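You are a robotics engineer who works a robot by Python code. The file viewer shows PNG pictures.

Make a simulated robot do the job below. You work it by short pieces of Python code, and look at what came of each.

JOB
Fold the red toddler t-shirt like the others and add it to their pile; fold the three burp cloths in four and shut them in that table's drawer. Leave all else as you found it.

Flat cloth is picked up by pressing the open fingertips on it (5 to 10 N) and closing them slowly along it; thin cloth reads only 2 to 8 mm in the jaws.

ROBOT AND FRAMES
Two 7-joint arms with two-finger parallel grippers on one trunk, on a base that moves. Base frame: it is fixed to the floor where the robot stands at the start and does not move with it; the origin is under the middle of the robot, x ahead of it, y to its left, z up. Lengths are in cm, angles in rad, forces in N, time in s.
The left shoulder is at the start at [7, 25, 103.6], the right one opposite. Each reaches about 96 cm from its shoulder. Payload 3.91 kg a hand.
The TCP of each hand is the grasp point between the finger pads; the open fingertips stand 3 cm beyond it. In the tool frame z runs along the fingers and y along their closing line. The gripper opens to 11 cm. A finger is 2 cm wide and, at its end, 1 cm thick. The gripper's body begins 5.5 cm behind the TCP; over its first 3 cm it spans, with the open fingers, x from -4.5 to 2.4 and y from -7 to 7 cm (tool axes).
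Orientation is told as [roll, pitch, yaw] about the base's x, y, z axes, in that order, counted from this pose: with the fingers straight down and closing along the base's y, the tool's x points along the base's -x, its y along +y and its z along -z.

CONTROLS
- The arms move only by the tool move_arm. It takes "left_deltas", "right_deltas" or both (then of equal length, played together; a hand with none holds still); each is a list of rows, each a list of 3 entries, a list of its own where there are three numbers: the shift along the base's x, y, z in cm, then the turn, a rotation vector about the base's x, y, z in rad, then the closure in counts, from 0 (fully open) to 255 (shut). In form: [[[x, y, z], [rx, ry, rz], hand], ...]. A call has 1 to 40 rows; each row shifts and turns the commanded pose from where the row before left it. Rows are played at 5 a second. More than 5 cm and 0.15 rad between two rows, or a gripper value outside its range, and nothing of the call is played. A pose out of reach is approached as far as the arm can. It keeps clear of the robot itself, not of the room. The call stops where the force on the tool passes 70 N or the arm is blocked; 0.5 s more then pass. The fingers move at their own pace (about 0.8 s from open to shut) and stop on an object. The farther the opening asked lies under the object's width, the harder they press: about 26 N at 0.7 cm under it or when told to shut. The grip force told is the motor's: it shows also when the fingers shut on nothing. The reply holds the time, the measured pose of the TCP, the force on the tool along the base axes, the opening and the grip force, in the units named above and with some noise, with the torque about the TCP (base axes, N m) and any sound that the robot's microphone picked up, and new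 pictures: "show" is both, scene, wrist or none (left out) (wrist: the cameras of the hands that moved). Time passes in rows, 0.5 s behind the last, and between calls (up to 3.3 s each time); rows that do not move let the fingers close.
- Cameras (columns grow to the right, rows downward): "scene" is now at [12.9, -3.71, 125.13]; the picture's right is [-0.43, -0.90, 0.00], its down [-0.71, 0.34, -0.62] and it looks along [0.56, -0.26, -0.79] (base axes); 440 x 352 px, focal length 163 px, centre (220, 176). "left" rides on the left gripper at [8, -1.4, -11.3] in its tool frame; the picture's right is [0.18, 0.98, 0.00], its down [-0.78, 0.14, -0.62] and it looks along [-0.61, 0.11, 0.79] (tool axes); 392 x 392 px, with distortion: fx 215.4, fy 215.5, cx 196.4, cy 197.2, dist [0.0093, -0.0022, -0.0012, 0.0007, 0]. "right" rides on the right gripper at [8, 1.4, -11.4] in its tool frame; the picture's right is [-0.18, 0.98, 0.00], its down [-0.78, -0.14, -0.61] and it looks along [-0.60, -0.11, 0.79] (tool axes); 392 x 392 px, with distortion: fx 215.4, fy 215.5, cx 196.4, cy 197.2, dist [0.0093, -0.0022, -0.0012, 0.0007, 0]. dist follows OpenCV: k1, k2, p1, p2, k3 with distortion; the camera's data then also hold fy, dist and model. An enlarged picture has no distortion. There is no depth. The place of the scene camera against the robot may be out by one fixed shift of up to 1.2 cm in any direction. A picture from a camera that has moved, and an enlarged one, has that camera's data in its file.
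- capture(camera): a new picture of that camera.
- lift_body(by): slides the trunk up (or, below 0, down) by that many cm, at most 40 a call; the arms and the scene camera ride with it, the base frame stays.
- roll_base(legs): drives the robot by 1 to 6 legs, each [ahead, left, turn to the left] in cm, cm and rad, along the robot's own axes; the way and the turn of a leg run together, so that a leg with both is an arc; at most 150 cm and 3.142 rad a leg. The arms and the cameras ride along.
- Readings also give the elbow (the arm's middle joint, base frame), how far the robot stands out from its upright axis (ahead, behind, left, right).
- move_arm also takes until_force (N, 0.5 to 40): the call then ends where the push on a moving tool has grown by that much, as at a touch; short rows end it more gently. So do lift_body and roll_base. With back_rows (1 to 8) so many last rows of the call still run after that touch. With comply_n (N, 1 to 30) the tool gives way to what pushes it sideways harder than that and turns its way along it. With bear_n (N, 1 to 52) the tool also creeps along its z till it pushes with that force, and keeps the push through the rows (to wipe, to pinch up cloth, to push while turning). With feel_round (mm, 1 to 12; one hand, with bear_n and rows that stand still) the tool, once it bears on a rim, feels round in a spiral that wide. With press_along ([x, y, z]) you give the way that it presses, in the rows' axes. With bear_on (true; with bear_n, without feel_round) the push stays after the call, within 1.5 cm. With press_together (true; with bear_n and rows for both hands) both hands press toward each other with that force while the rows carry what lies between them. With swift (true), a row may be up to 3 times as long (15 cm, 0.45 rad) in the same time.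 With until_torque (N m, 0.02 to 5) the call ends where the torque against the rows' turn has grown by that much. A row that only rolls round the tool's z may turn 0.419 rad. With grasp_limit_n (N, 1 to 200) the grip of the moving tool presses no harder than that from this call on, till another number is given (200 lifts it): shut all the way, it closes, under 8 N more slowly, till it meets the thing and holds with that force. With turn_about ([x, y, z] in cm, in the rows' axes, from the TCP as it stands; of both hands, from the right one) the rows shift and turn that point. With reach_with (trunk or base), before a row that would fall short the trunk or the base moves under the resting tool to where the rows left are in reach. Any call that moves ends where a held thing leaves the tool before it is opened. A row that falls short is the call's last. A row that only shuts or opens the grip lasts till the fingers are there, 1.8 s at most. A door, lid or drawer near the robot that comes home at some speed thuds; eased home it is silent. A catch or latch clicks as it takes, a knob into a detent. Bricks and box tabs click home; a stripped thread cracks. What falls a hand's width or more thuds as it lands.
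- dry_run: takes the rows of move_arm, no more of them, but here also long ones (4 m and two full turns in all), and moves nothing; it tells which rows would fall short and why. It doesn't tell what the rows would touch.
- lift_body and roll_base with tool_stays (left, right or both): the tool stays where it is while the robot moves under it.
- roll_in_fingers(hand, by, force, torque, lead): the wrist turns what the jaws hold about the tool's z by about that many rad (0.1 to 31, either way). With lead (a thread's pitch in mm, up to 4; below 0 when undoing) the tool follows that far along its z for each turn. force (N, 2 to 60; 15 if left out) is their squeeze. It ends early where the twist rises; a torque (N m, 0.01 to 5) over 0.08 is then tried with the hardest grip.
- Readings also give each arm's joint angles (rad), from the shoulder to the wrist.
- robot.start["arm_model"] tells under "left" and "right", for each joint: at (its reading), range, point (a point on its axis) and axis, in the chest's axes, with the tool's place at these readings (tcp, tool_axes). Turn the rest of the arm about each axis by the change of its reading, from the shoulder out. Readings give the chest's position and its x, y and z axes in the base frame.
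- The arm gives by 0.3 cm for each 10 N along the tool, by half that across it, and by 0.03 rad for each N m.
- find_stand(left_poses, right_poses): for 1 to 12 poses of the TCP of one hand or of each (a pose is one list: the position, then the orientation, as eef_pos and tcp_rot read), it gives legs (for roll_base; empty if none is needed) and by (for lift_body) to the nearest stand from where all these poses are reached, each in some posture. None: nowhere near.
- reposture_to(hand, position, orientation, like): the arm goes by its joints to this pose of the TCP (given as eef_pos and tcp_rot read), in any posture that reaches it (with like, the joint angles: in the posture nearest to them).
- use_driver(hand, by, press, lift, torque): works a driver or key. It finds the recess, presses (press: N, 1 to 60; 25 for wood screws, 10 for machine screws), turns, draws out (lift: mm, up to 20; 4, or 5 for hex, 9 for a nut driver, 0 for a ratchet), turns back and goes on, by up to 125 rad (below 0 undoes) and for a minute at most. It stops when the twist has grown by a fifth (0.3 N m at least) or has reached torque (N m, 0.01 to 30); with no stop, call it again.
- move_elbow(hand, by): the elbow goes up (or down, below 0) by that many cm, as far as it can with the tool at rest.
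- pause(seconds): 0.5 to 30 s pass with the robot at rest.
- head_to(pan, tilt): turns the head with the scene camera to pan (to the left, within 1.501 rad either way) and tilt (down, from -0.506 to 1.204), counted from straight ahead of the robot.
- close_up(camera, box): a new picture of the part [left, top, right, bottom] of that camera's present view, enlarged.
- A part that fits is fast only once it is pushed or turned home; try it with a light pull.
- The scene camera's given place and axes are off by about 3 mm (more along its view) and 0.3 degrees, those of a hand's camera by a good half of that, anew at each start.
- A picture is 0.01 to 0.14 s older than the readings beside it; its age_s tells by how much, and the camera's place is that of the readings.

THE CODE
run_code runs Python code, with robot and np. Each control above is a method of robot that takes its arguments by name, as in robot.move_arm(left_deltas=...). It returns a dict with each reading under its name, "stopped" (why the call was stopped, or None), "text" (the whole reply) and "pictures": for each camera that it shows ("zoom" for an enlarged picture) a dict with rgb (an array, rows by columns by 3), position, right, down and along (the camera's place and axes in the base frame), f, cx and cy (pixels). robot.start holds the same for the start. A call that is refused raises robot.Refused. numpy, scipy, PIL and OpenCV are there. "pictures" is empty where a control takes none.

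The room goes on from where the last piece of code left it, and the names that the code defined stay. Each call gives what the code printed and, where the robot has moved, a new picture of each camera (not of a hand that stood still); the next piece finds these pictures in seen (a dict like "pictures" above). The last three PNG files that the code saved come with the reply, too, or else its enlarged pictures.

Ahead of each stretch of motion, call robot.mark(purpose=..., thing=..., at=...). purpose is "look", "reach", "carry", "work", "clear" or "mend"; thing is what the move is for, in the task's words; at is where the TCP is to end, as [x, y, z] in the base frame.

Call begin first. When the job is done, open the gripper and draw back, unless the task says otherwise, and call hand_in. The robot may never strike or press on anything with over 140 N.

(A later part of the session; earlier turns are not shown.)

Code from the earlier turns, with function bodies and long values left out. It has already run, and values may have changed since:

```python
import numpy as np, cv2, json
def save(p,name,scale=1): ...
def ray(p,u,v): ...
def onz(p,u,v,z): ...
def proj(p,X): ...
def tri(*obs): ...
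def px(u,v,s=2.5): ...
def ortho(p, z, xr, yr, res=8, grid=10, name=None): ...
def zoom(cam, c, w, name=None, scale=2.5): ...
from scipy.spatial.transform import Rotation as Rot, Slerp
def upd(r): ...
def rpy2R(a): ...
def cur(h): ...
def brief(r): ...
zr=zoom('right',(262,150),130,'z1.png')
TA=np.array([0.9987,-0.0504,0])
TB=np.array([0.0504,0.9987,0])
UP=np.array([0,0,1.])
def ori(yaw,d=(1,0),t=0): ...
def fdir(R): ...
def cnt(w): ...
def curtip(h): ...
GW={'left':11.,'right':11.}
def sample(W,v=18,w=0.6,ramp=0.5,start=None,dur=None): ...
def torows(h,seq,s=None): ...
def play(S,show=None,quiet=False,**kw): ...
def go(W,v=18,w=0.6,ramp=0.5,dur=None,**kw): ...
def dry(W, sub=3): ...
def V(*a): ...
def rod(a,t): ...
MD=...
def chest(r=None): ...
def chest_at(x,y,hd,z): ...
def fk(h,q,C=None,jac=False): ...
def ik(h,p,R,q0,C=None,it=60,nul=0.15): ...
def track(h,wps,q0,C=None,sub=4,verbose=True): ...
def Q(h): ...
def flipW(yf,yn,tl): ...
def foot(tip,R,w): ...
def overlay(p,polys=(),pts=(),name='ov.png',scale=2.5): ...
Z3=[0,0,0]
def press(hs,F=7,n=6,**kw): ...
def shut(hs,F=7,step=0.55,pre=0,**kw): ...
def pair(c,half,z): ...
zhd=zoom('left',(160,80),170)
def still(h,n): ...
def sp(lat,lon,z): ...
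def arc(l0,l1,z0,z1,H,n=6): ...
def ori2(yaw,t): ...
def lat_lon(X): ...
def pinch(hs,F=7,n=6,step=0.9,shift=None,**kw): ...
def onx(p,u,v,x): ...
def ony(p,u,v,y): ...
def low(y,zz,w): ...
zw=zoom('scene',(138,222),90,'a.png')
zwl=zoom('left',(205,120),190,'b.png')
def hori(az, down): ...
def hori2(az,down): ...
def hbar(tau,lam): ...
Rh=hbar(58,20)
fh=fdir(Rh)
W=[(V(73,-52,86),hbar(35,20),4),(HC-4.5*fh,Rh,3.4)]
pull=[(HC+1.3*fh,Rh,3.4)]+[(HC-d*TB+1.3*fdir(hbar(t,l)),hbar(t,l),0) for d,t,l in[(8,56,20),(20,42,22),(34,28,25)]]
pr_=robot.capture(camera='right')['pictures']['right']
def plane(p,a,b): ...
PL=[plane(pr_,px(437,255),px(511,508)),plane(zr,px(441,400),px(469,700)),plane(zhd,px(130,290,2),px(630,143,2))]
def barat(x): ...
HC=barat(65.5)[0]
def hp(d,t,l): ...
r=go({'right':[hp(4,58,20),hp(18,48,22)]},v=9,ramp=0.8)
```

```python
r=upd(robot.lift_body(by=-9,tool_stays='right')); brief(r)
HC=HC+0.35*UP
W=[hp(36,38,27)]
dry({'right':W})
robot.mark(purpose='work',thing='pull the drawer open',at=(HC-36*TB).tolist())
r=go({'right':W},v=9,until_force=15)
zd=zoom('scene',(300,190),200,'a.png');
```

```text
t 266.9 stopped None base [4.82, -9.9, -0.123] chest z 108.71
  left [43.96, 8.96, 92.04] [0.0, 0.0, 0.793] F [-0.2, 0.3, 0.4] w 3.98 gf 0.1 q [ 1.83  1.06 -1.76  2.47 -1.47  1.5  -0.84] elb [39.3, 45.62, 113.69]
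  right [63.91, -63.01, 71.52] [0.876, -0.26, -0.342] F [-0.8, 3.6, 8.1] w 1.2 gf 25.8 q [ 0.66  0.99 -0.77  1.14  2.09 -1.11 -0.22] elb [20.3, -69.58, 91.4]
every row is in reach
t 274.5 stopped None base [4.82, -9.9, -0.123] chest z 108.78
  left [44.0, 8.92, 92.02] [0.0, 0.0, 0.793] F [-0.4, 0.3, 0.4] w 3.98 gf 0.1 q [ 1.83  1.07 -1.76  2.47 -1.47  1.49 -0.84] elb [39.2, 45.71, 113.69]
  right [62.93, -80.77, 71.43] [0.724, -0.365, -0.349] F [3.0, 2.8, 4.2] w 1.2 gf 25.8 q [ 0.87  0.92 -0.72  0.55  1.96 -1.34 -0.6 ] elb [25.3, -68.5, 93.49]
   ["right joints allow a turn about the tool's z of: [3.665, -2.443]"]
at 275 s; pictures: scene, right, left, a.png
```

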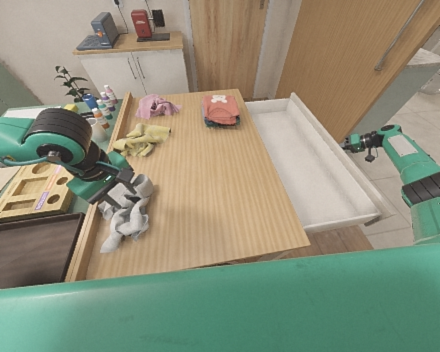

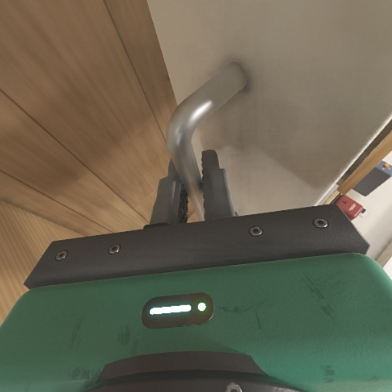

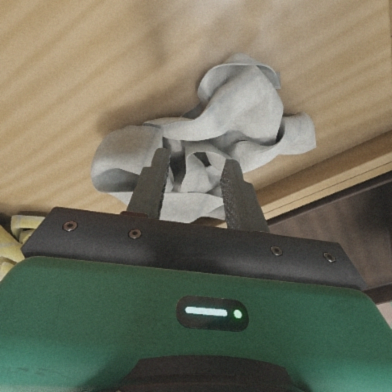

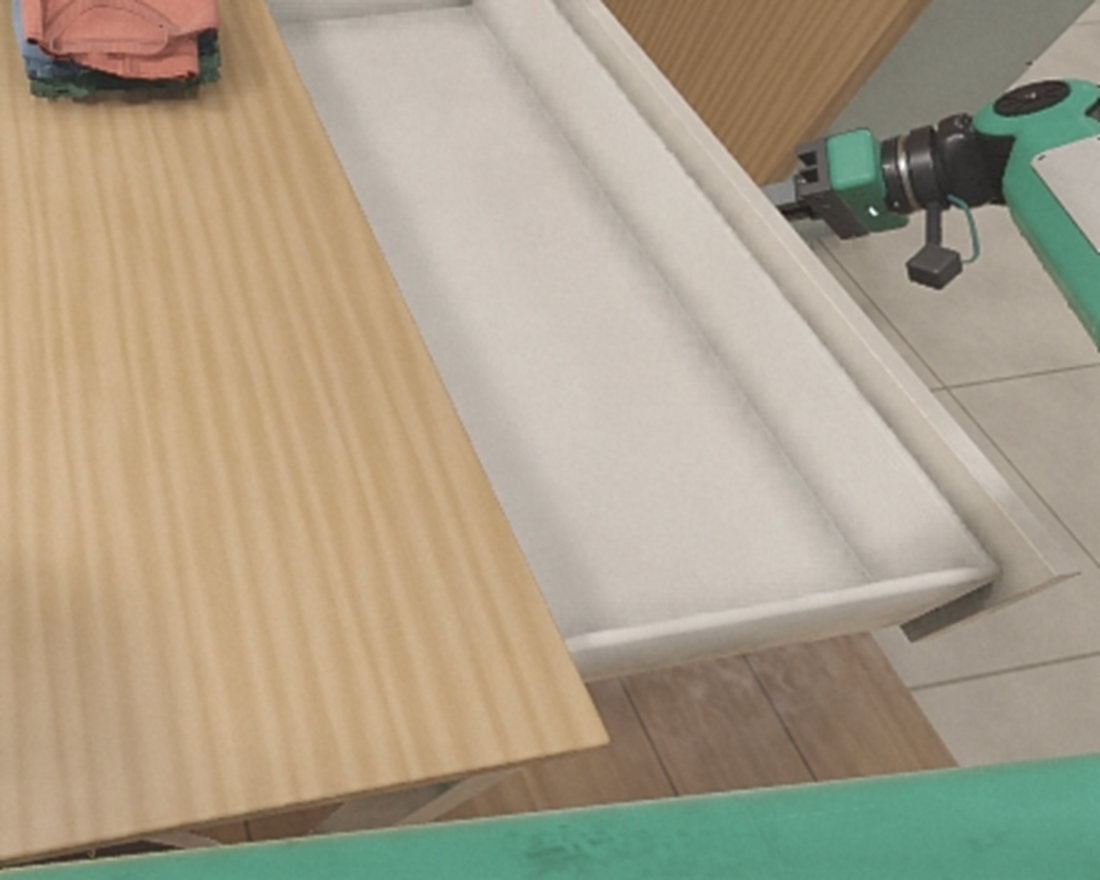

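```python
SCd=seen['scene']
# front panel inner face lies at about y=-74.6 at x=30 ; use planes of the drawer's front
n_=TB; c_=(V(59.7,-39.9,0)-36*TB+1.8*TB)@TB
def onplane(p,u,v,n,c):
    o,d=ray(p,u,v); return o+d*(c-o@n)/(d@n)
print('front top corner',onplane(zd,*px(1062,575),TB,c_),'front bottom',onplane(zd,*px(912,641),TB,c_))
print('box top corner',onplane(zd,*px(996,570),TB,c_))
for th_ in (0,1.2): print('floor line',[onplane(zd,*px(*uv),TB,c_+th_) for uv in[(870,578),(478,5)]])
zwl2=zoom('left',(205,135),240,'b.png')
zw2=zoom('scene',(125,215),100,'a.png')
```

```text
front top corner [ 25.94 -72.44  78.69] front bottom [ 26.   -72.44  66.39]
box top corner [ 27.67 -72.53  75.34]
floor line [array([ 30.73, -72.68,  66.51]), array([103.57, -76.36,  67.23])]
floor line [array([ 30.47, -71.47,  67.78]), array([101.86, -75.07,  68.49])]
at 275 s; pictures: b.png, a.png
```

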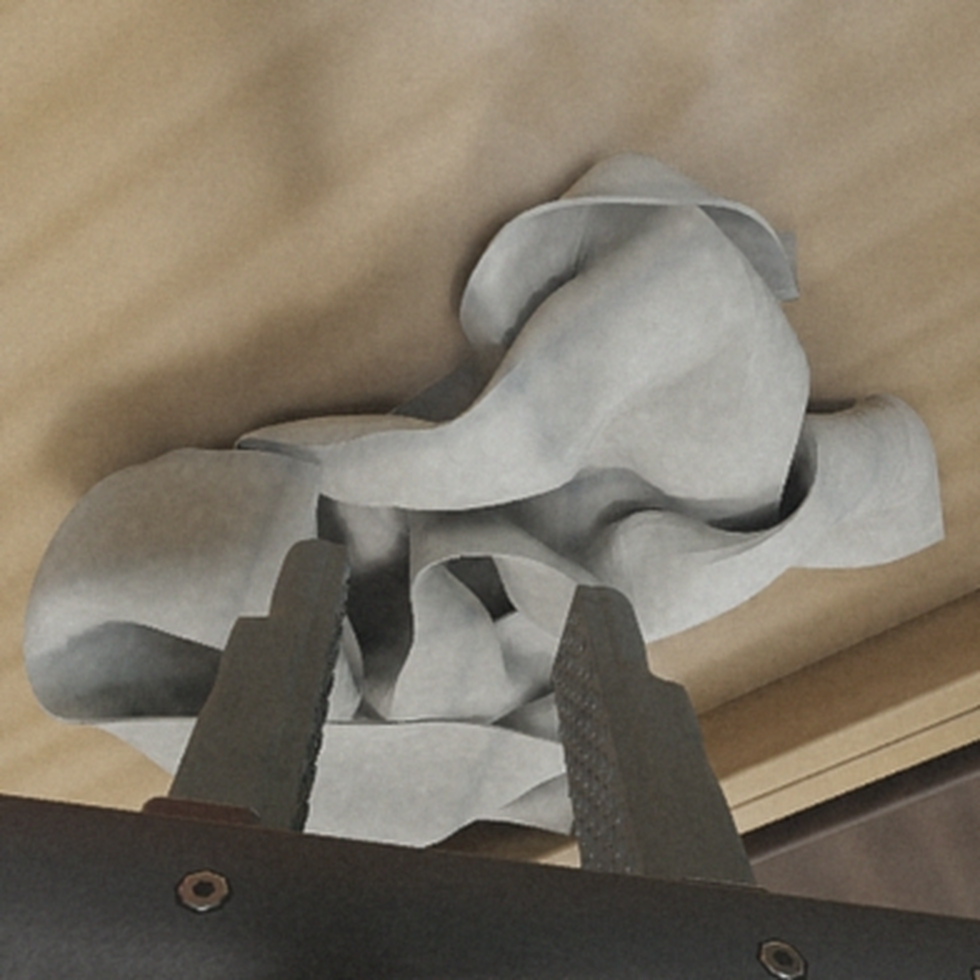

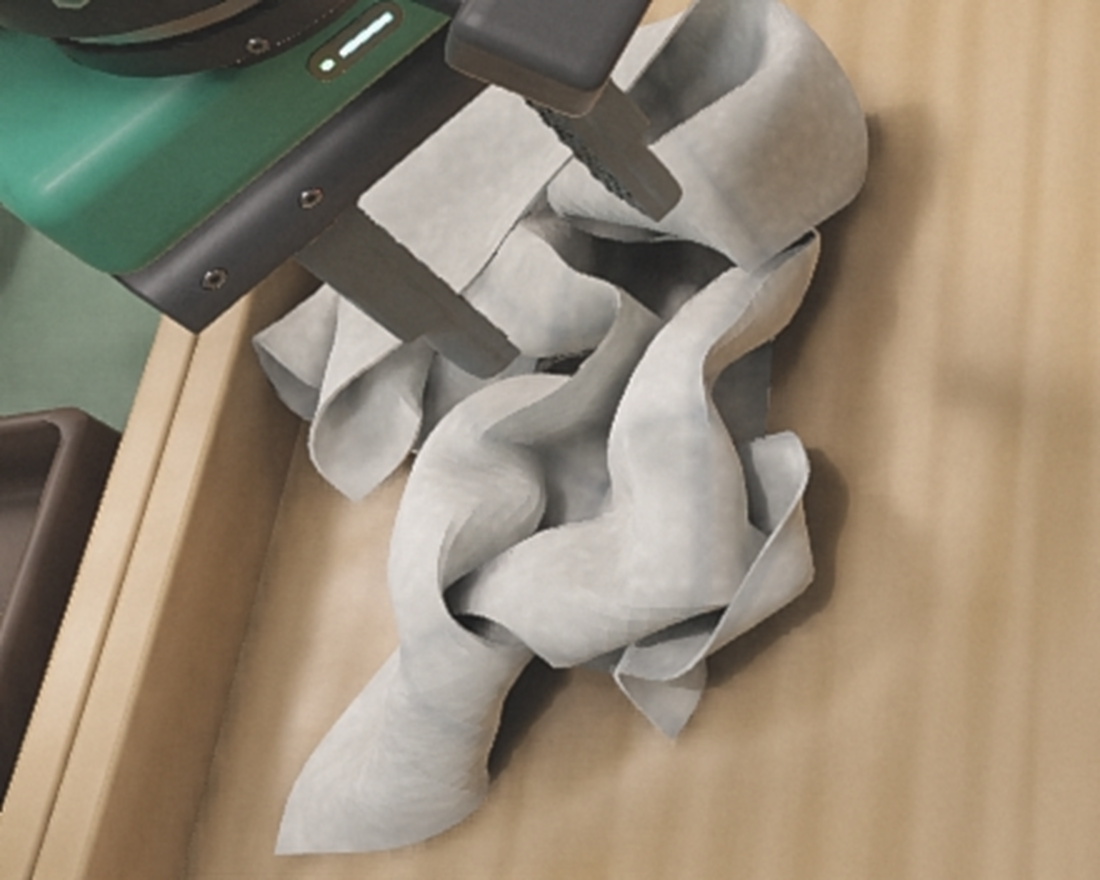

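```python
print('A',tri((zw2,*px(275,853)),(zwl2,*px(944,540)),(zwl,*px(927,496))))
print('A edge1',tri((zw2,*px(487,795)),(zwl2,*px(900,402))))
print('A edge2',tri((zw2,*px(397,655)),(zwl2,*px(790,568))))
print('B',tri((zw2,*px(672,742)),(zwl2,*px(795,232)),(zwl,*px(765,187))))
print('B kink',tri((zw2,*px(612,672)),(zwl2,*px(798,298)),(zwl,*px(762,242))))
print('C?',tri((zw2,*px(355,500)),(zwl,*px(637,648))))
print('top',tri((zw2,*px(755,272)),(zwl2,*px(320,462)),(zwl,*px(320,402))))
print('rail',tri((zw2,*px(160,410)),(zw,*px(160,540))), onz(zw2,*px(185,875),80),onz(zw2,*px(310,400),80))
```

```text
A (array([34.15, 18.97, 80.18]), [0.09, 0.03, 0.06])
A edge1 (array([34.21, 13.71, 80.98]), [0.32, 0.32])
A edge2 (array([38.12, 16.01, 81.8 ]), [0.28, 0.28])
B (array([34.8 ,  9.39, 79.93]), [0.1, 0.04, 0.08])
B kink (array([35.8 ,  9.61, 83.16]), [0.09, 0.01, 0.1])
C? (array([43.25, 18.22, 80.74]), [0.06, 0.06])
top (array([46.21,  6.5 , 83.73]), [0.26, 0.13, 0.16])
rail (array([37.72, 13.36, 96.24]), [0.72, 0.72]) [34.14 21.12 80.  ] [47.16 20.44 80.  ]
at 275 s; pictures: none, as the robot has not moved
```

```python
print('rail top',[ony(zw2,*px(*uv),yy) for uv,yy in[((62,875),21.2),((200,335),20.6)]])
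robot.mark(purpose='clear',thing='drawer handle',at=[60,-83,76])
p,R=curtip('right'); f_=fdir(R)
r=go({'right':[(p,R,3.4),(p-6*f_,R,3.4)]},v=10,quiet=True)
r=upd(robot.lift_body(by=16)); brief(r)
A_=V(34.15,18.97,0)
bis=V(0.5,-0.866,0)
gA=A_+2.9*bis
yA=np.degrees(np.arctan2(bis[1],bis[0]))+90
robot.mark(purpose='reach',thing='corner of the white burp cloth',at=(gA+83.3*UP).tolist())
W={'left':[(gA+V(1,-1,95),ori(yA),3),(gA+85*UP,ori(yA),3)],'right':[(V(53,-62,98),ori(-3,TB,45),5),(V(50,-42,102),ori(-3,TB,55),5)]}
dry(W)
r=go(W,v=16)
pl_=robot.capture(camera='left')['pictures']['left']
overlay(pl_,foot(gA+80.2*UP,ori(yA),3),[A_+80.1*UP],name='a.png')
```

```text
rail top [array([33.45, 21.2 , 84.09]), array([47.02, 20.6 , 84.81])]
t 280.8 stopped None base [4.82, -9.91, -0.123] chest z 124.69
  left [43.98, 8.78, 107.94] [0.0, -0.001, 0.793] F [0.0, 0.5, 0.4] w 3.98 gf 0.1 q [ 1.83  1.07 -1.77  2.47 -1.47  1.49 -0.84] elb [39.21, 45.69, 129.68]
  right [60.06, -83.92, 91.25] [0.716, -0.356, -0.359] F [1.4, -0.1, -1.0] w 3.38 gf 0.0 q [ 0.85  1.02 -0.71  0.64  1.98 -1.38 -0.55] elb [22.31, -70.59, 111.4]
left hand would fall short: row 1, 2, 3, 4, 5, 6 (row 1: joint 4 at its end (1 is at the shoulder); short by 1.8 cm and 0.035 rad; the last pose is in reach with the trunk moved by 5.0 cm; with reach_with the robot looks for a place from which the rows are in reach)
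t 283.0 stopped None base [4.82, -9.91, -0.123] chest z 124.69
  left [42.6, 10.35, 106.58] [0.003, 0.0, 0.749] F [-0.1, 0.4, 0.4] w 3.68 gf 0.0 q [ 1.8   1.13 -1.78  2.51 -1.52  1.49 -0.9 ] elb [37.5, 47.11, 128.7]
  right [57.87, -79.66, 93.73] [0.724, -0.277, -0.293] F [1.0, 0.4, -1.4] w 3.68 gf 0.0 q [ 0.75  1.12 -0.69  0.91  2.02 -1.4  -0.39] elb [18.29, -72.29, 112.41]
   ['left hand out of reach, approached as far as the arm can: row 3 (row 3: joint 4 at its end (1 is at the shoulder); short by 1.4 cm and 0.017 rad)', "left joints allow a turn about the tool's z of: [2.094, -3.84]", "right joints allow a turn about the tool's z of: [3.491, -2.618]"]
at 283 s; pictures: scene, right, left, a.png
```

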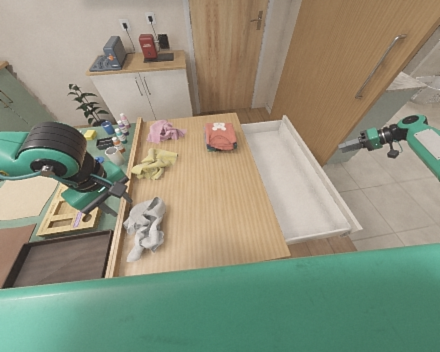

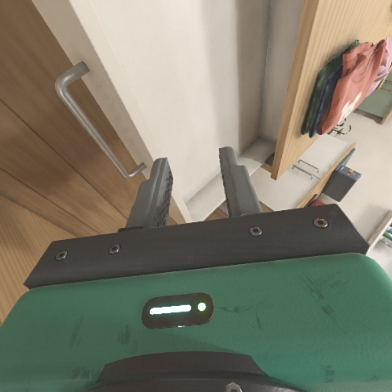

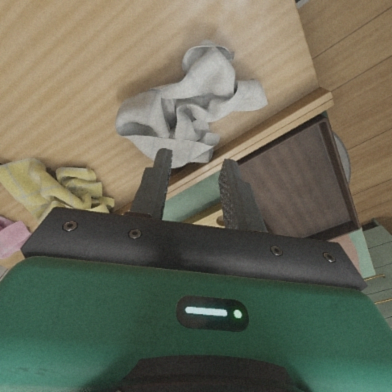

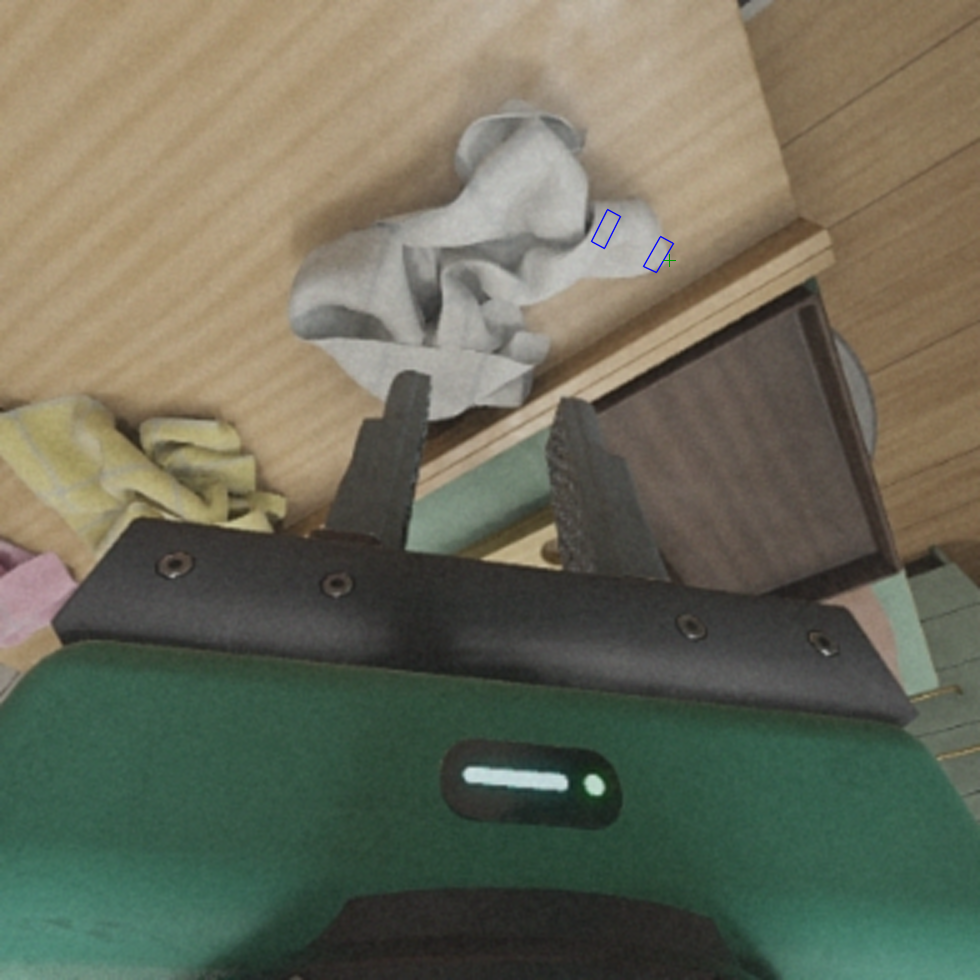

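```python
def ok(W,sub=3):
    a={}
    for h,l in W.items():
        p,R=curtip(h); seq=[]
        for q,Q_,g in l:
            q=np.array(q,float) if q is not None else p; Q_=Q_ if Q_ is not None else R
            sl=Slerp([0,1],Rot.concatenate([R,Q_]))
            for k in range(1,sub+1):
                Rk=sl(k/sub); seq.append((p+(q-p)*k/sub-3*fdir(Rk),Rk,5))
            p,R=q,Q_
        a[h+'_deltas']=torows(h,seq)
    t=robot.dry_run(**a)['text']
    if t.strip()!='every row is in reach': print('DRY:',t); return False
    return True
def sgo(W,**kw):
    n=len(next(iter(W.values())))
    if not ok(W,sub=max(1,min(3,40//n))): raise SystemExit('not moved')
    return go(W,**kw)
bis=V(0.68,-0.73,0); gA=A_+2.7*bis; yA=np.degrees(np.arctan2(bis[1],bis[0]))+90
RA=ori2(yA,-22)
W={'left':[(gA+V(3,-1,93),RA,2.8),(gA+V(0.5,0,84.5),RA,2.8)],'right':[(V(53,-62,98),ori(-3,TB,45),5),(V(50,-42,102),ori(-3,TB,55),5)]}
ok({'left':W['left']+[(gA+80.3*UP,RA,2.8)]})
r=sgo(W,v=16)
pl_=robot.capture(camera='left')['pictures']['left']
overlay(pl_,foot(gA+80.2*UP,ori(yA),2.8),[A_+80.1*UP],name='a.png')
```

```text
t 287.0 stopped None base [4.82, -9.91, -0.123] chest z 124.77
  left [37.3, 17.8, 87.28] [-0.004, 0.384, 0.749] F [-0.4, 0.2, 0.3] w 2.69 gf 0.1 q [ 1.4   1.4  -2.08  2.31 -1.67  1.01 -1.44] elb [27.8, 52.09, 122.41]
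  right [49.85, -44.52, 103.79] [0.957, 0.003, -0.047] F [0.6, 0.5, -2.0] w 4.99 gf 0.0 q [ 0.64  1.23 -0.72  1.9   2.18 -1.22  0.32] elb [14.41, -73.53, 113.8]
   ["left joints allow a turn about the tool's z of: [1.571, -4.363]", "right joints allow a turn about the tool's z of: [2.793, -3.491]"]
at 287 s; pictures: scene, right, left, a.png
```

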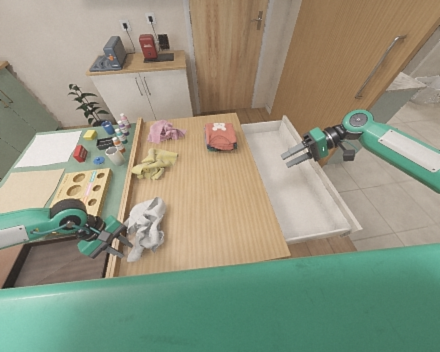

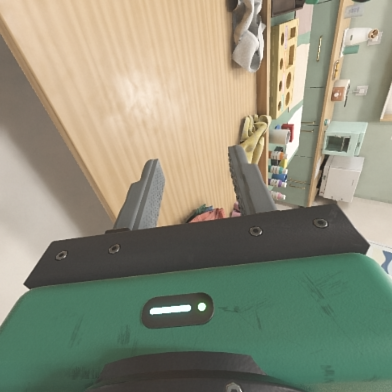

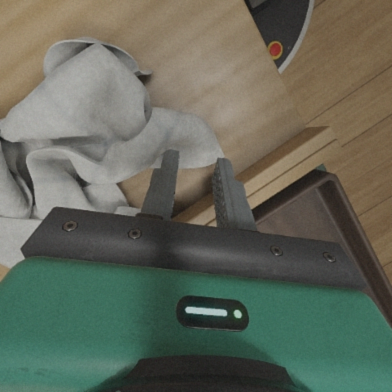

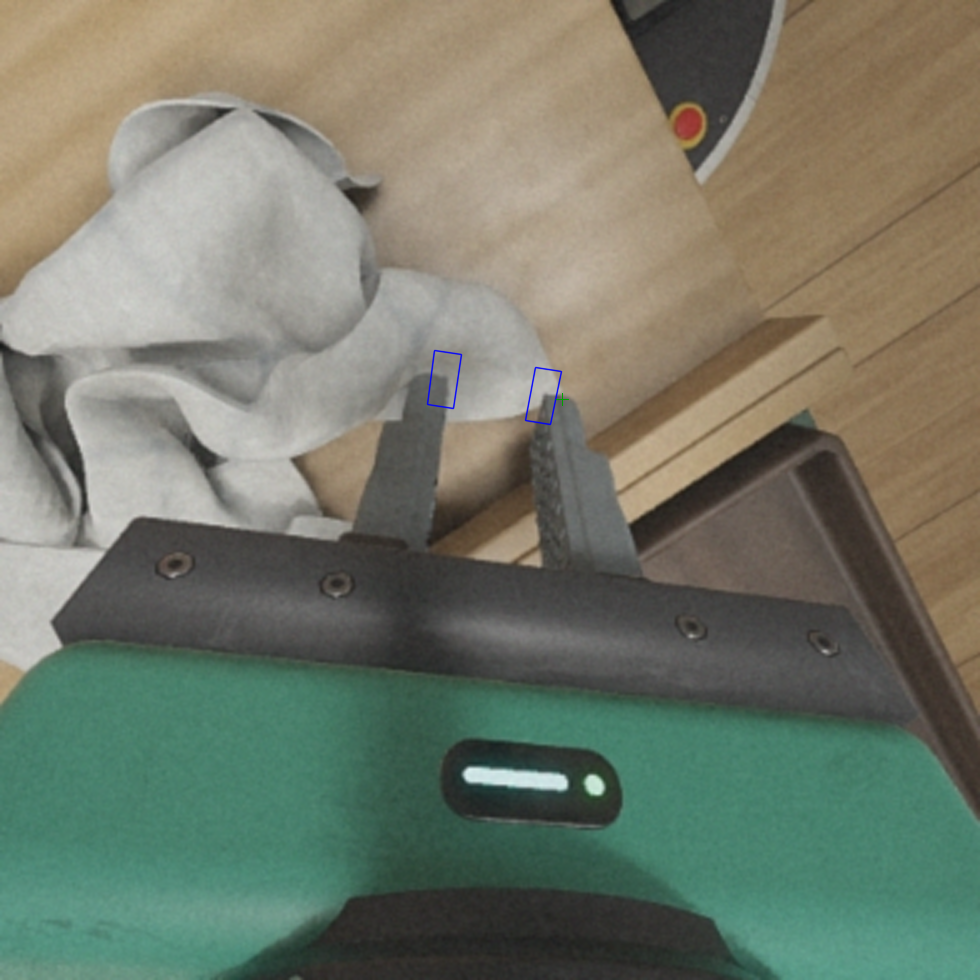

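```python
cs=ori(yA).apply([-1,0,0]); g=gA+0.9*cs+0.2*bis
r=go({'left':[(g+81.2*UP,RA,2.8)]},v=8,quiet=True)
r=pinch(['left'],F=7,step=0.95,press_along=[0,0,-1])
robot.mark(purpose='work',thing='shake out the white burp cloth',at=[48,-5,143])
r=go({'left':[(g+V(1,-2,88),RA,0)]},v=12)
zoom('left',(196,150),200,'a.png',2);
```

```text
press [('left', 83.4, [-0.8, 1.4, 8.0])] None
t 291.4 stopped None base [4.82, -9.9, -0.123] chest z 124.77
  left [36.27, 16.96, 83.42] [-0.002, 0.384, 0.749] F [-0.6, 1.5, 9.3] w 0.28 gf 19.5 q [ 1.3   1.33 -2.11  2.27 -1.76  0.92 -1.38] elb [29.99, 51.2, 120.9]
  right [49.83, -44.57, 103.81] [0.957, 0.003, -0.047] F [0.4, 0.3, -1.8] w 4.99 gf 0.0 q [ 0.64  1.23 -0.72  1.9   2.18 -1.22  0.32] elb [14.41, -73.53, 113.8]
   ["left joints allow a turn about the tool's z of: [1.571, -4.363]"]
t 293.0 stopped None base [4.82, -9.91, -0.123] chest z 124.77
  left [37.27, 15.02, 90.59] [0.0, 0.382, 0.749] F [-0.1, 0.4, 0.3] w 0.25 gf 19.6 q [ 1.41  1.36 -2.    2.38 -1.64  1.08 -1.33] elb [29.11, 51.61, 122.4]
  right [49.85, -44.55, 103.81] [0.957, 0.003, -0.047] F [0.5, 0.4, -1.8] w 4.99 gf 0.0 q [ 0.64  1.23 -0.72  1.9   2.18 -1.22  0.32] elb [14.41, -73.53, 113.8]
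   ["left joints allow a turn about the tool's z of: [1.571, -4.189]"]
at 293 s; pictures: scene, left, a.png
```

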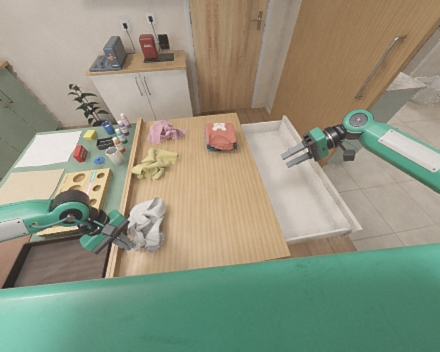

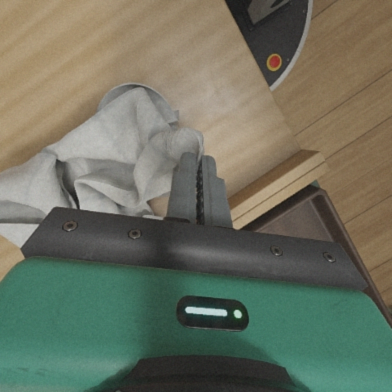

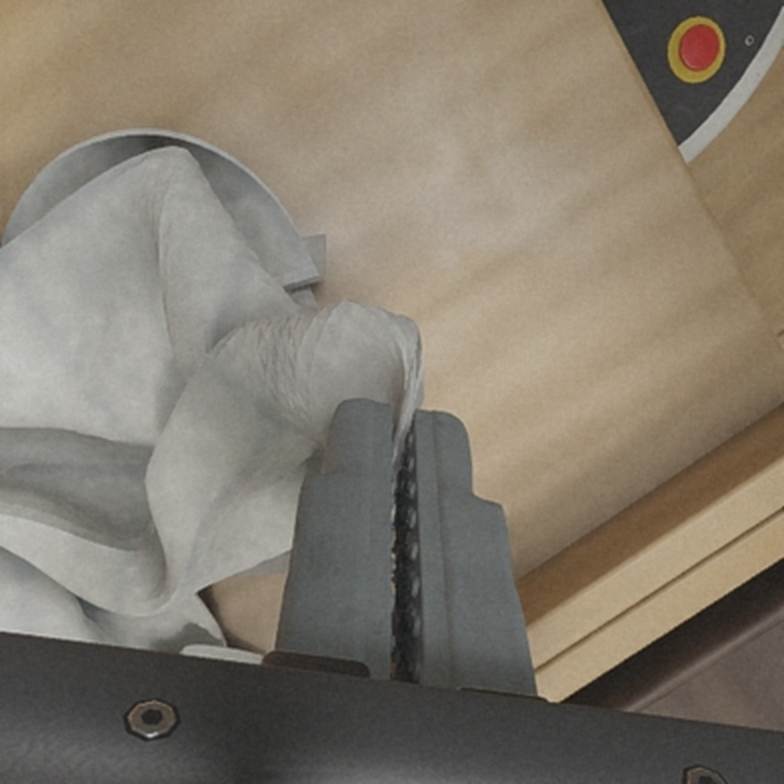

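```python
import inspect
r=robot.capture(camera='scene')
print(r['text'])
save(r['pictures']['scene'],'s.png') if False else None
```

```text
taken
at 293 s; pictures: none, as the robot has not moved
```

```python
p=r['pictures']['scene']; save(p,'s.png',2.5)
print(p['position'],p['along'])
print(curtip('left'),curtip('right'))
pl=robot.capture(camera='left')['pictures']['left']; save(pl,'l.png',2)
pr=robot.capture(camera='right')['pictures']['right']; save(pr,'r.png',2)
```

```text
[ 18.01 -12.08 145.91] [ 0.57 -0.13 -0.81]
(array([36.45, 14.26, 87.81]), Rotation.from_matrix(array([[ 0.68, -0.68,  0.27],
                            [ 0.63,  0.73,  0.25],
                            [-0.37,  0.  ,  0.93]]))) (array([ 49.96, -42.1 , 102.08]), Rotation.from_matrix(array([[ 1.  ,  0.03, -0.04],
                            [-0.05,  0.58, -0.82],
                            [-0.  ,  0.82,  0.58]])))
at 293 s; pictures: s.png, l.png, r.png
```

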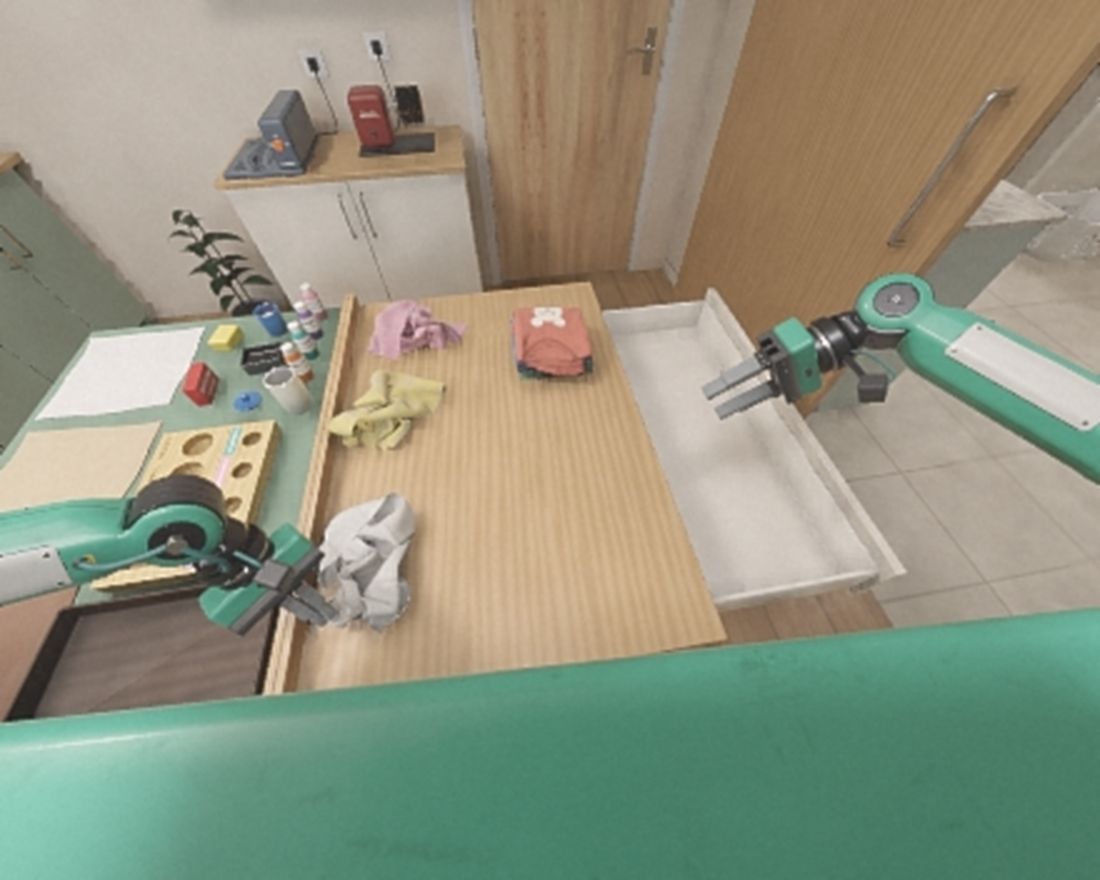

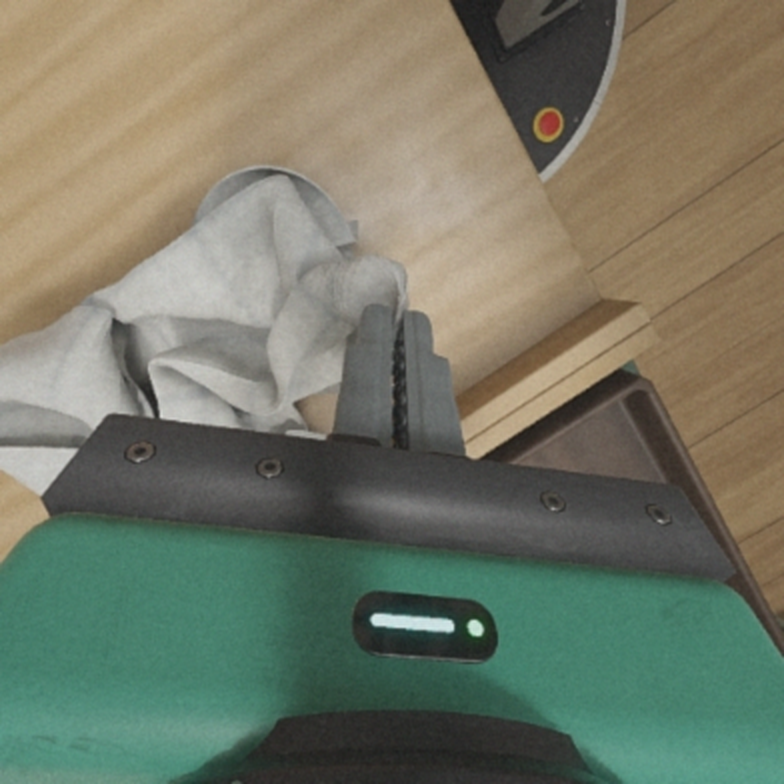

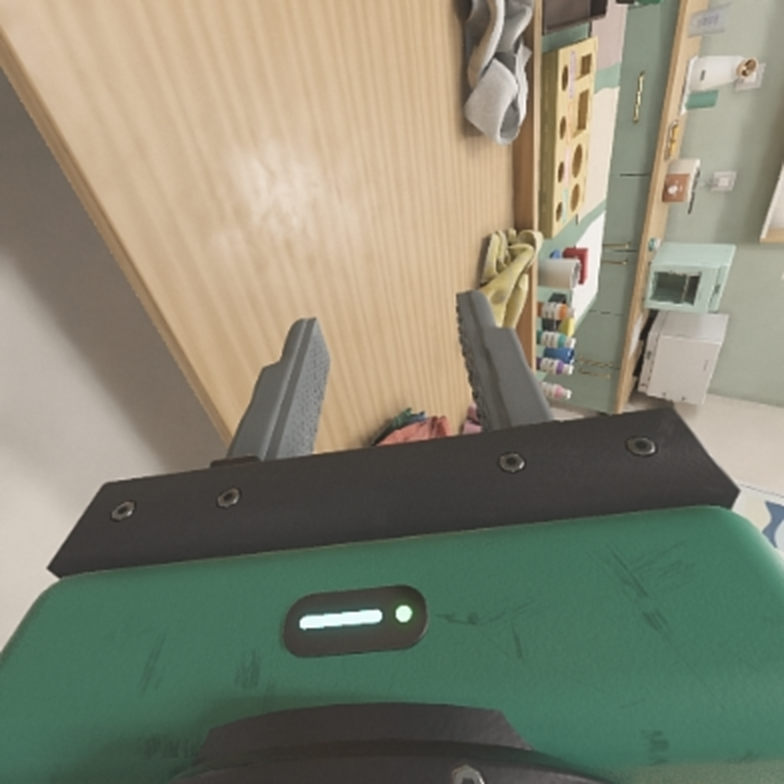

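```python
print(fk('left',Q('left'))[2].round(1))
for Rr,nm in [(ori(90,(1,-.6),50),'a'),(ori(70,(1,-.6),60),'b'),(ori(90,(0,-1),55),'c'),(ori(90,(1,0),45),'d')]:
    W={'left':[(V(41,9,110),ori(65,(1,-.6),10),0),(V(50,-3,140),Rr,0)]}
    print(nm,ok(W))
    track('left',[curtip('left')]+W['left'],Q('left'))
print(MD['left']['rg'].T, MD['right']['rg'].T)
```

```text
[[ 14.    6.9 124.8]
 [ 14.9  14.4 124.8]
 [ 18.7  25.8 124.4]
 [ 29.1  51.8 122.3]
 [ 34.4  42.2 117.2]
 [ 42.2  20.  108.3]
 [ 40.7  18.6 103.2]]
DRY: left hand would fall short: row 1, 2, 3, 4, 5, 6 (row 1: joint 4 at its end (1 is at the shoulder); short by 0.6 cm and 0.017 rad; another posture of the arm reaches the last pose; with reach_with the robot looks for a place from which the rows are in reach)
a False
left [36.45 14.26 87.81] q [ 1.1   1.37 -1.66  2.37 -1.66  1.15 -1.33] err 0.0 0.00 elbow [ 28.  52. 120.]
left [ 41.   9. 110.] q [ 1.68  1.16 -1.37  2.49 -1.45  1.59 -0.42] err 4.5 0.12 elbow [ 37.  48. 127.]
left [ 50.  -3. 140.] q [ 2.26  0.86 -1.29  2.25 -1.47  1.45  0.07] err 0.0 0.00 elbow [ 39.  41. 143.]
DRY: left hand would fall short: row 1, 2, 3, 4, 5, 6 (row 1: joint 4 at its end (1 is at the shoulder); short by 0.6 cm and 0.017 rad; another posture of the arm reaches the last pose; with reach_with the robot looks for a place from which the rows are in reach)
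b False
left [36.45 14.26 87.81] q [ 1.1   1.37 -1.66  2.37 -1.66  1.15 -1.33] err 0.0 0.00 elbow [ 28.  52. 120.]
left [ 41.   9. 110.] q [ 1.68  1.16 -1.37  2.49 -1.45  1.59 -0.42] err 4.5 0.12 elbow [ 37.  48. 127.]
left [ 50.  -3. 140.] q [ 2.21  0.91 -1.25  2.36 -1.65  1.39 -0.19] err 0.0 0.00 elbow [ 39.  42. 141.]
DRY: left hand would fall short: row 1, 2, 3, 4 (row 1: joint 4 at its end (1 is at the shoulder); short by 0.6 cm and 0.017 rad; another posture of the arm reaches the last pose; with reach_with the robot looks for a place from which the rows are in reach)
c False
left [36.45 14.26 87.81] q [ 1.1   1.37 -1.66  2.37 -1.66  1.15 -1.33] err 0.0 0.00 elbow [ 28.  52. 120.]
left [ 41.   9. 110.] q [ 1.68  1.16 -1.37  2.49 -1.45  1.59 -0.42] err 4.5 0.12 elbow [ 37.  48. 127.]
left [ 50.  -3. 140.] q [ 1.92  1.02 -1.16  2.01 -0.8   1.17 -0.26] err 0.0 0.00 elbow [ 40.  45. 133.]
DRY: left hand would fall short: row 1, 2, 3, 4, 5, 6 (row 1: joint 4 at its end (1 is at the shoulder); short by 0.6 cm and 0.017 rad; another posture of the arm reaches the last pose; with reach_with the robot looks for a place from which the rows are in reach)
d False
left [36.45 14.26 87.81] q [ 1.1   1.37 -1.66  2.37 -1.66  1.15 -1.33] err 0.0 0.00 elbow [ 28.  52. 120.]
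left [ 41.   9. 110.] q [ 1.68  1.16 -1.37  2.49 -1.45  1.59 -0.42] err 4.5 0.12 elbow [ 37.  48. 127.]
left [ 50.  -3. 140.] q [ 2.53  0.63 -1.57  2.14 -1.4   1.67  0.03] err 0.0 0.00 elbow [ 37.  34. 152.]
[[-1.15 -0.4  -2.57  0.03 -2.86 -2.01 -3.  ]
 [ 2.97  2.57  2.57  2.51  2.86  2.01  3.  ]] [[-1.15 -0.4  -2.57  0.03 -2.86 -2.01 -3.  ]
 [ 2.97  2.57  2.57  2.51  2.86  2.01  3.  ]]
at 293 s; pictures: scene
```

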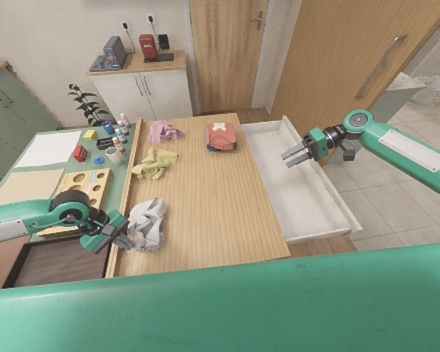

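```python
W={'left':[(V(45,7,96),ori(55,(-.3,-1),20),0),(V(52,-2,115),ori(75,(0,-1),38),0),(V(54,-5,139),ori(90,(0,-1),55),0)]}
print(ok(W)); track('left',[curtip('left')]+W['left'],Q('left'))
robot.mark(purpose='work',thing='shake out the white burp cloth',at=[54,-2.5,140.7])
r=sgo(W,v=20)
p=robot.capture(camera='scene')['pictures']['scene']; save(p,'s.png',2.5)
pr=robot.capture(camera='right')['pictures']['right']; save(pr,'r.png',2)
pl=robot.capture(camera='left')['pictures']['left']; save(pl,'l.png',2)
```

```text
True
left [36.45 14.26 87.81] q [ 1.1   1.37 -1.66  2.37 -1.66  1.15 -1.33] err 0.0 0.00 elbow [ 28.  52. 120.]
left [45.  7. 96.] q [ 1.19  1.2  -1.43  2.36 -1.61  1.23 -0.95] err 0.0 0.00 elbow [ 34.  49. 119.]
left [ 52.  -2. 115.] q [ 1.46  1.05 -1.21  2.22 -1.27  1.18 -0.56] err 0.0 0.00 elbow [ 40.  45. 123.]
left [ 54.  -5. 139.] q [ 1.78  0.92 -1.06  1.92 -0.91  1.21 -0.26] err 0.0 0.00 elbow [ 43.  42. 131.]
t 297.7 stopped None base [4.82, -9.91, -0.123] chest z 124.75
  left [54.02, -2.56, 140.67] [-0.005, 0.958, 1.564] F [-0.5, 0.3, 0.1] w 0.25 gf 19.3 q [ 2.02  0.98 -1.37  1.93 -0.76  1.09 -0.38] elb [39.9, 43.6, 135.6]
  right [49.84, -44.58, 103.79] [0.957, 0.003, -0.047] F [0.6, 0.6, -1.9] w 4.99 gf 0.1 q [ 0.64  1.23 -0.72  1.91  2.18 -1.22  0.32] elb [14.3, -73.5, 113.81]
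   ["left joints allow a turn about the tool's z of: [2.793, -4.014]"]
at 299 s; pictures: scene, left, s.png, r.png, l.png
```

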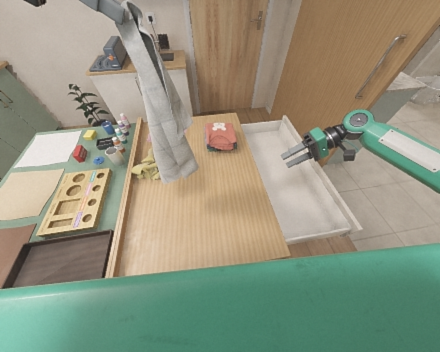

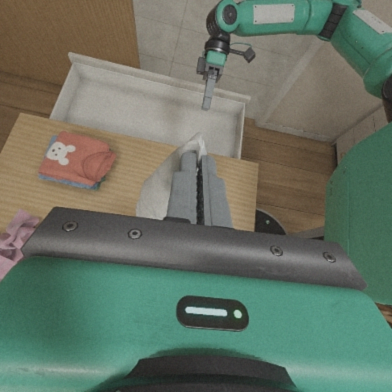

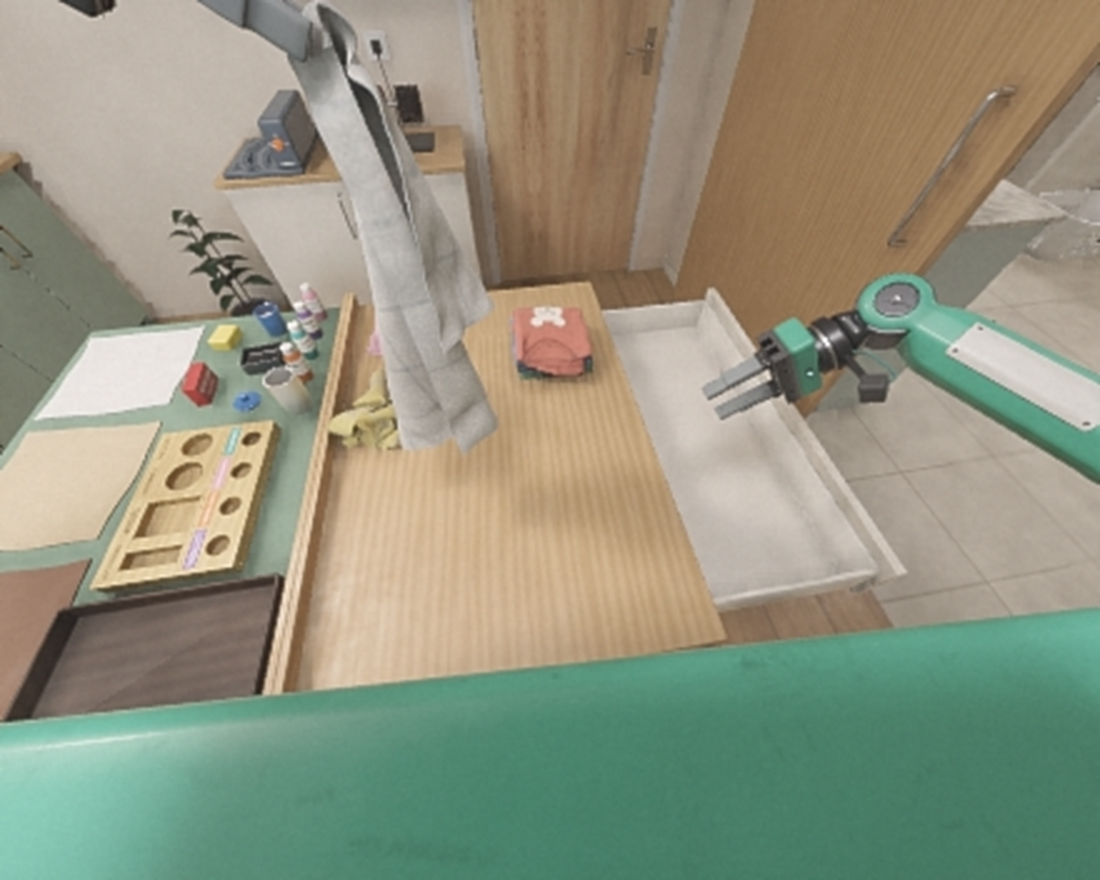

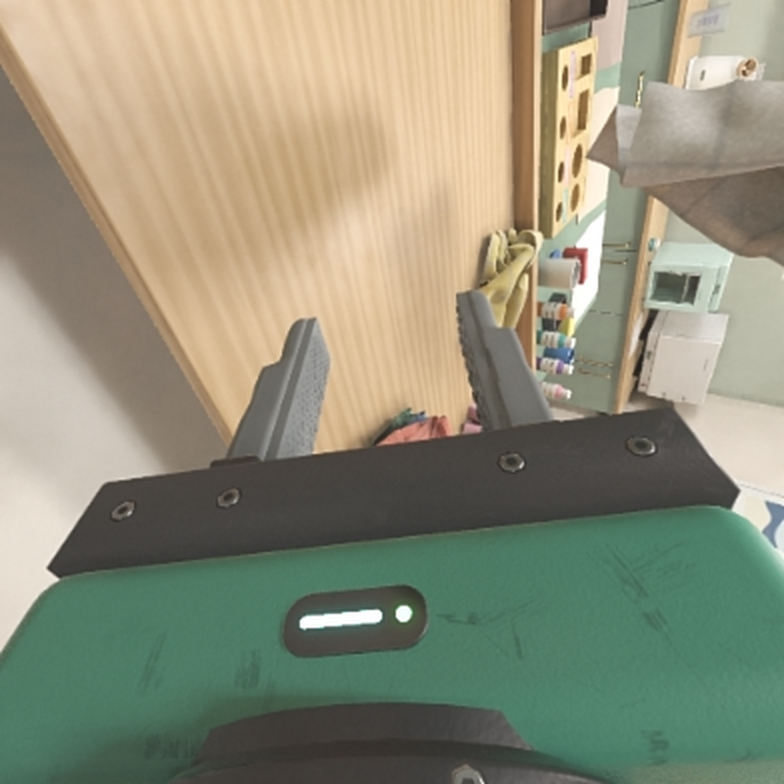

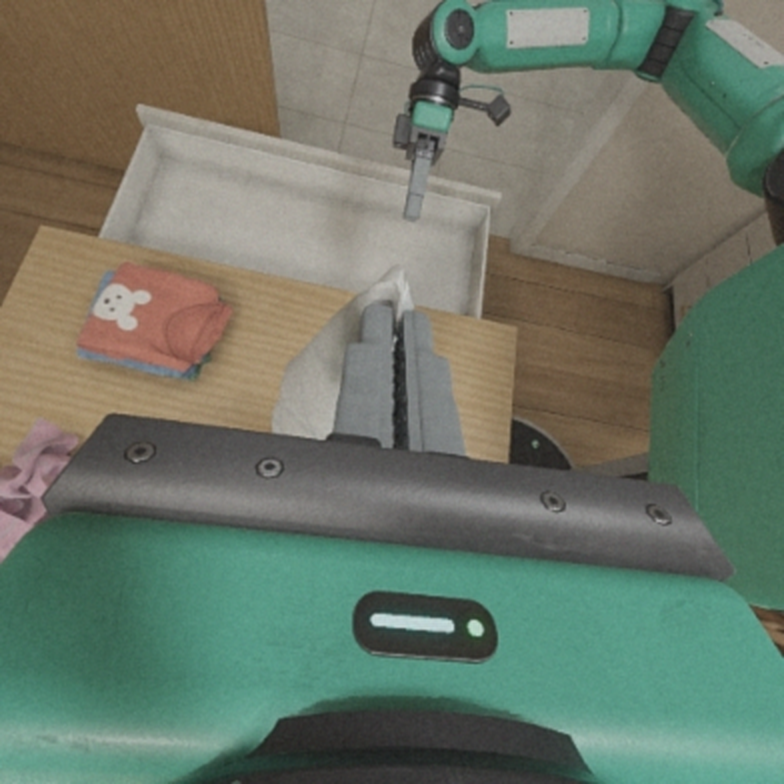

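```python
z1=zoom('scene',(165,135),130,'z1.png')
z2=zoom('scene',(150,50),130,'z2.png')
z3=zoom('right',(340,85),120,'z3.png')
print(z1['rgb'].shape,z3['rgb'].shape)
```

```text
(352, 440, 3) (392, 392, 3)
at 304 s; pictures: z1.png, z2.png, z3.png
```

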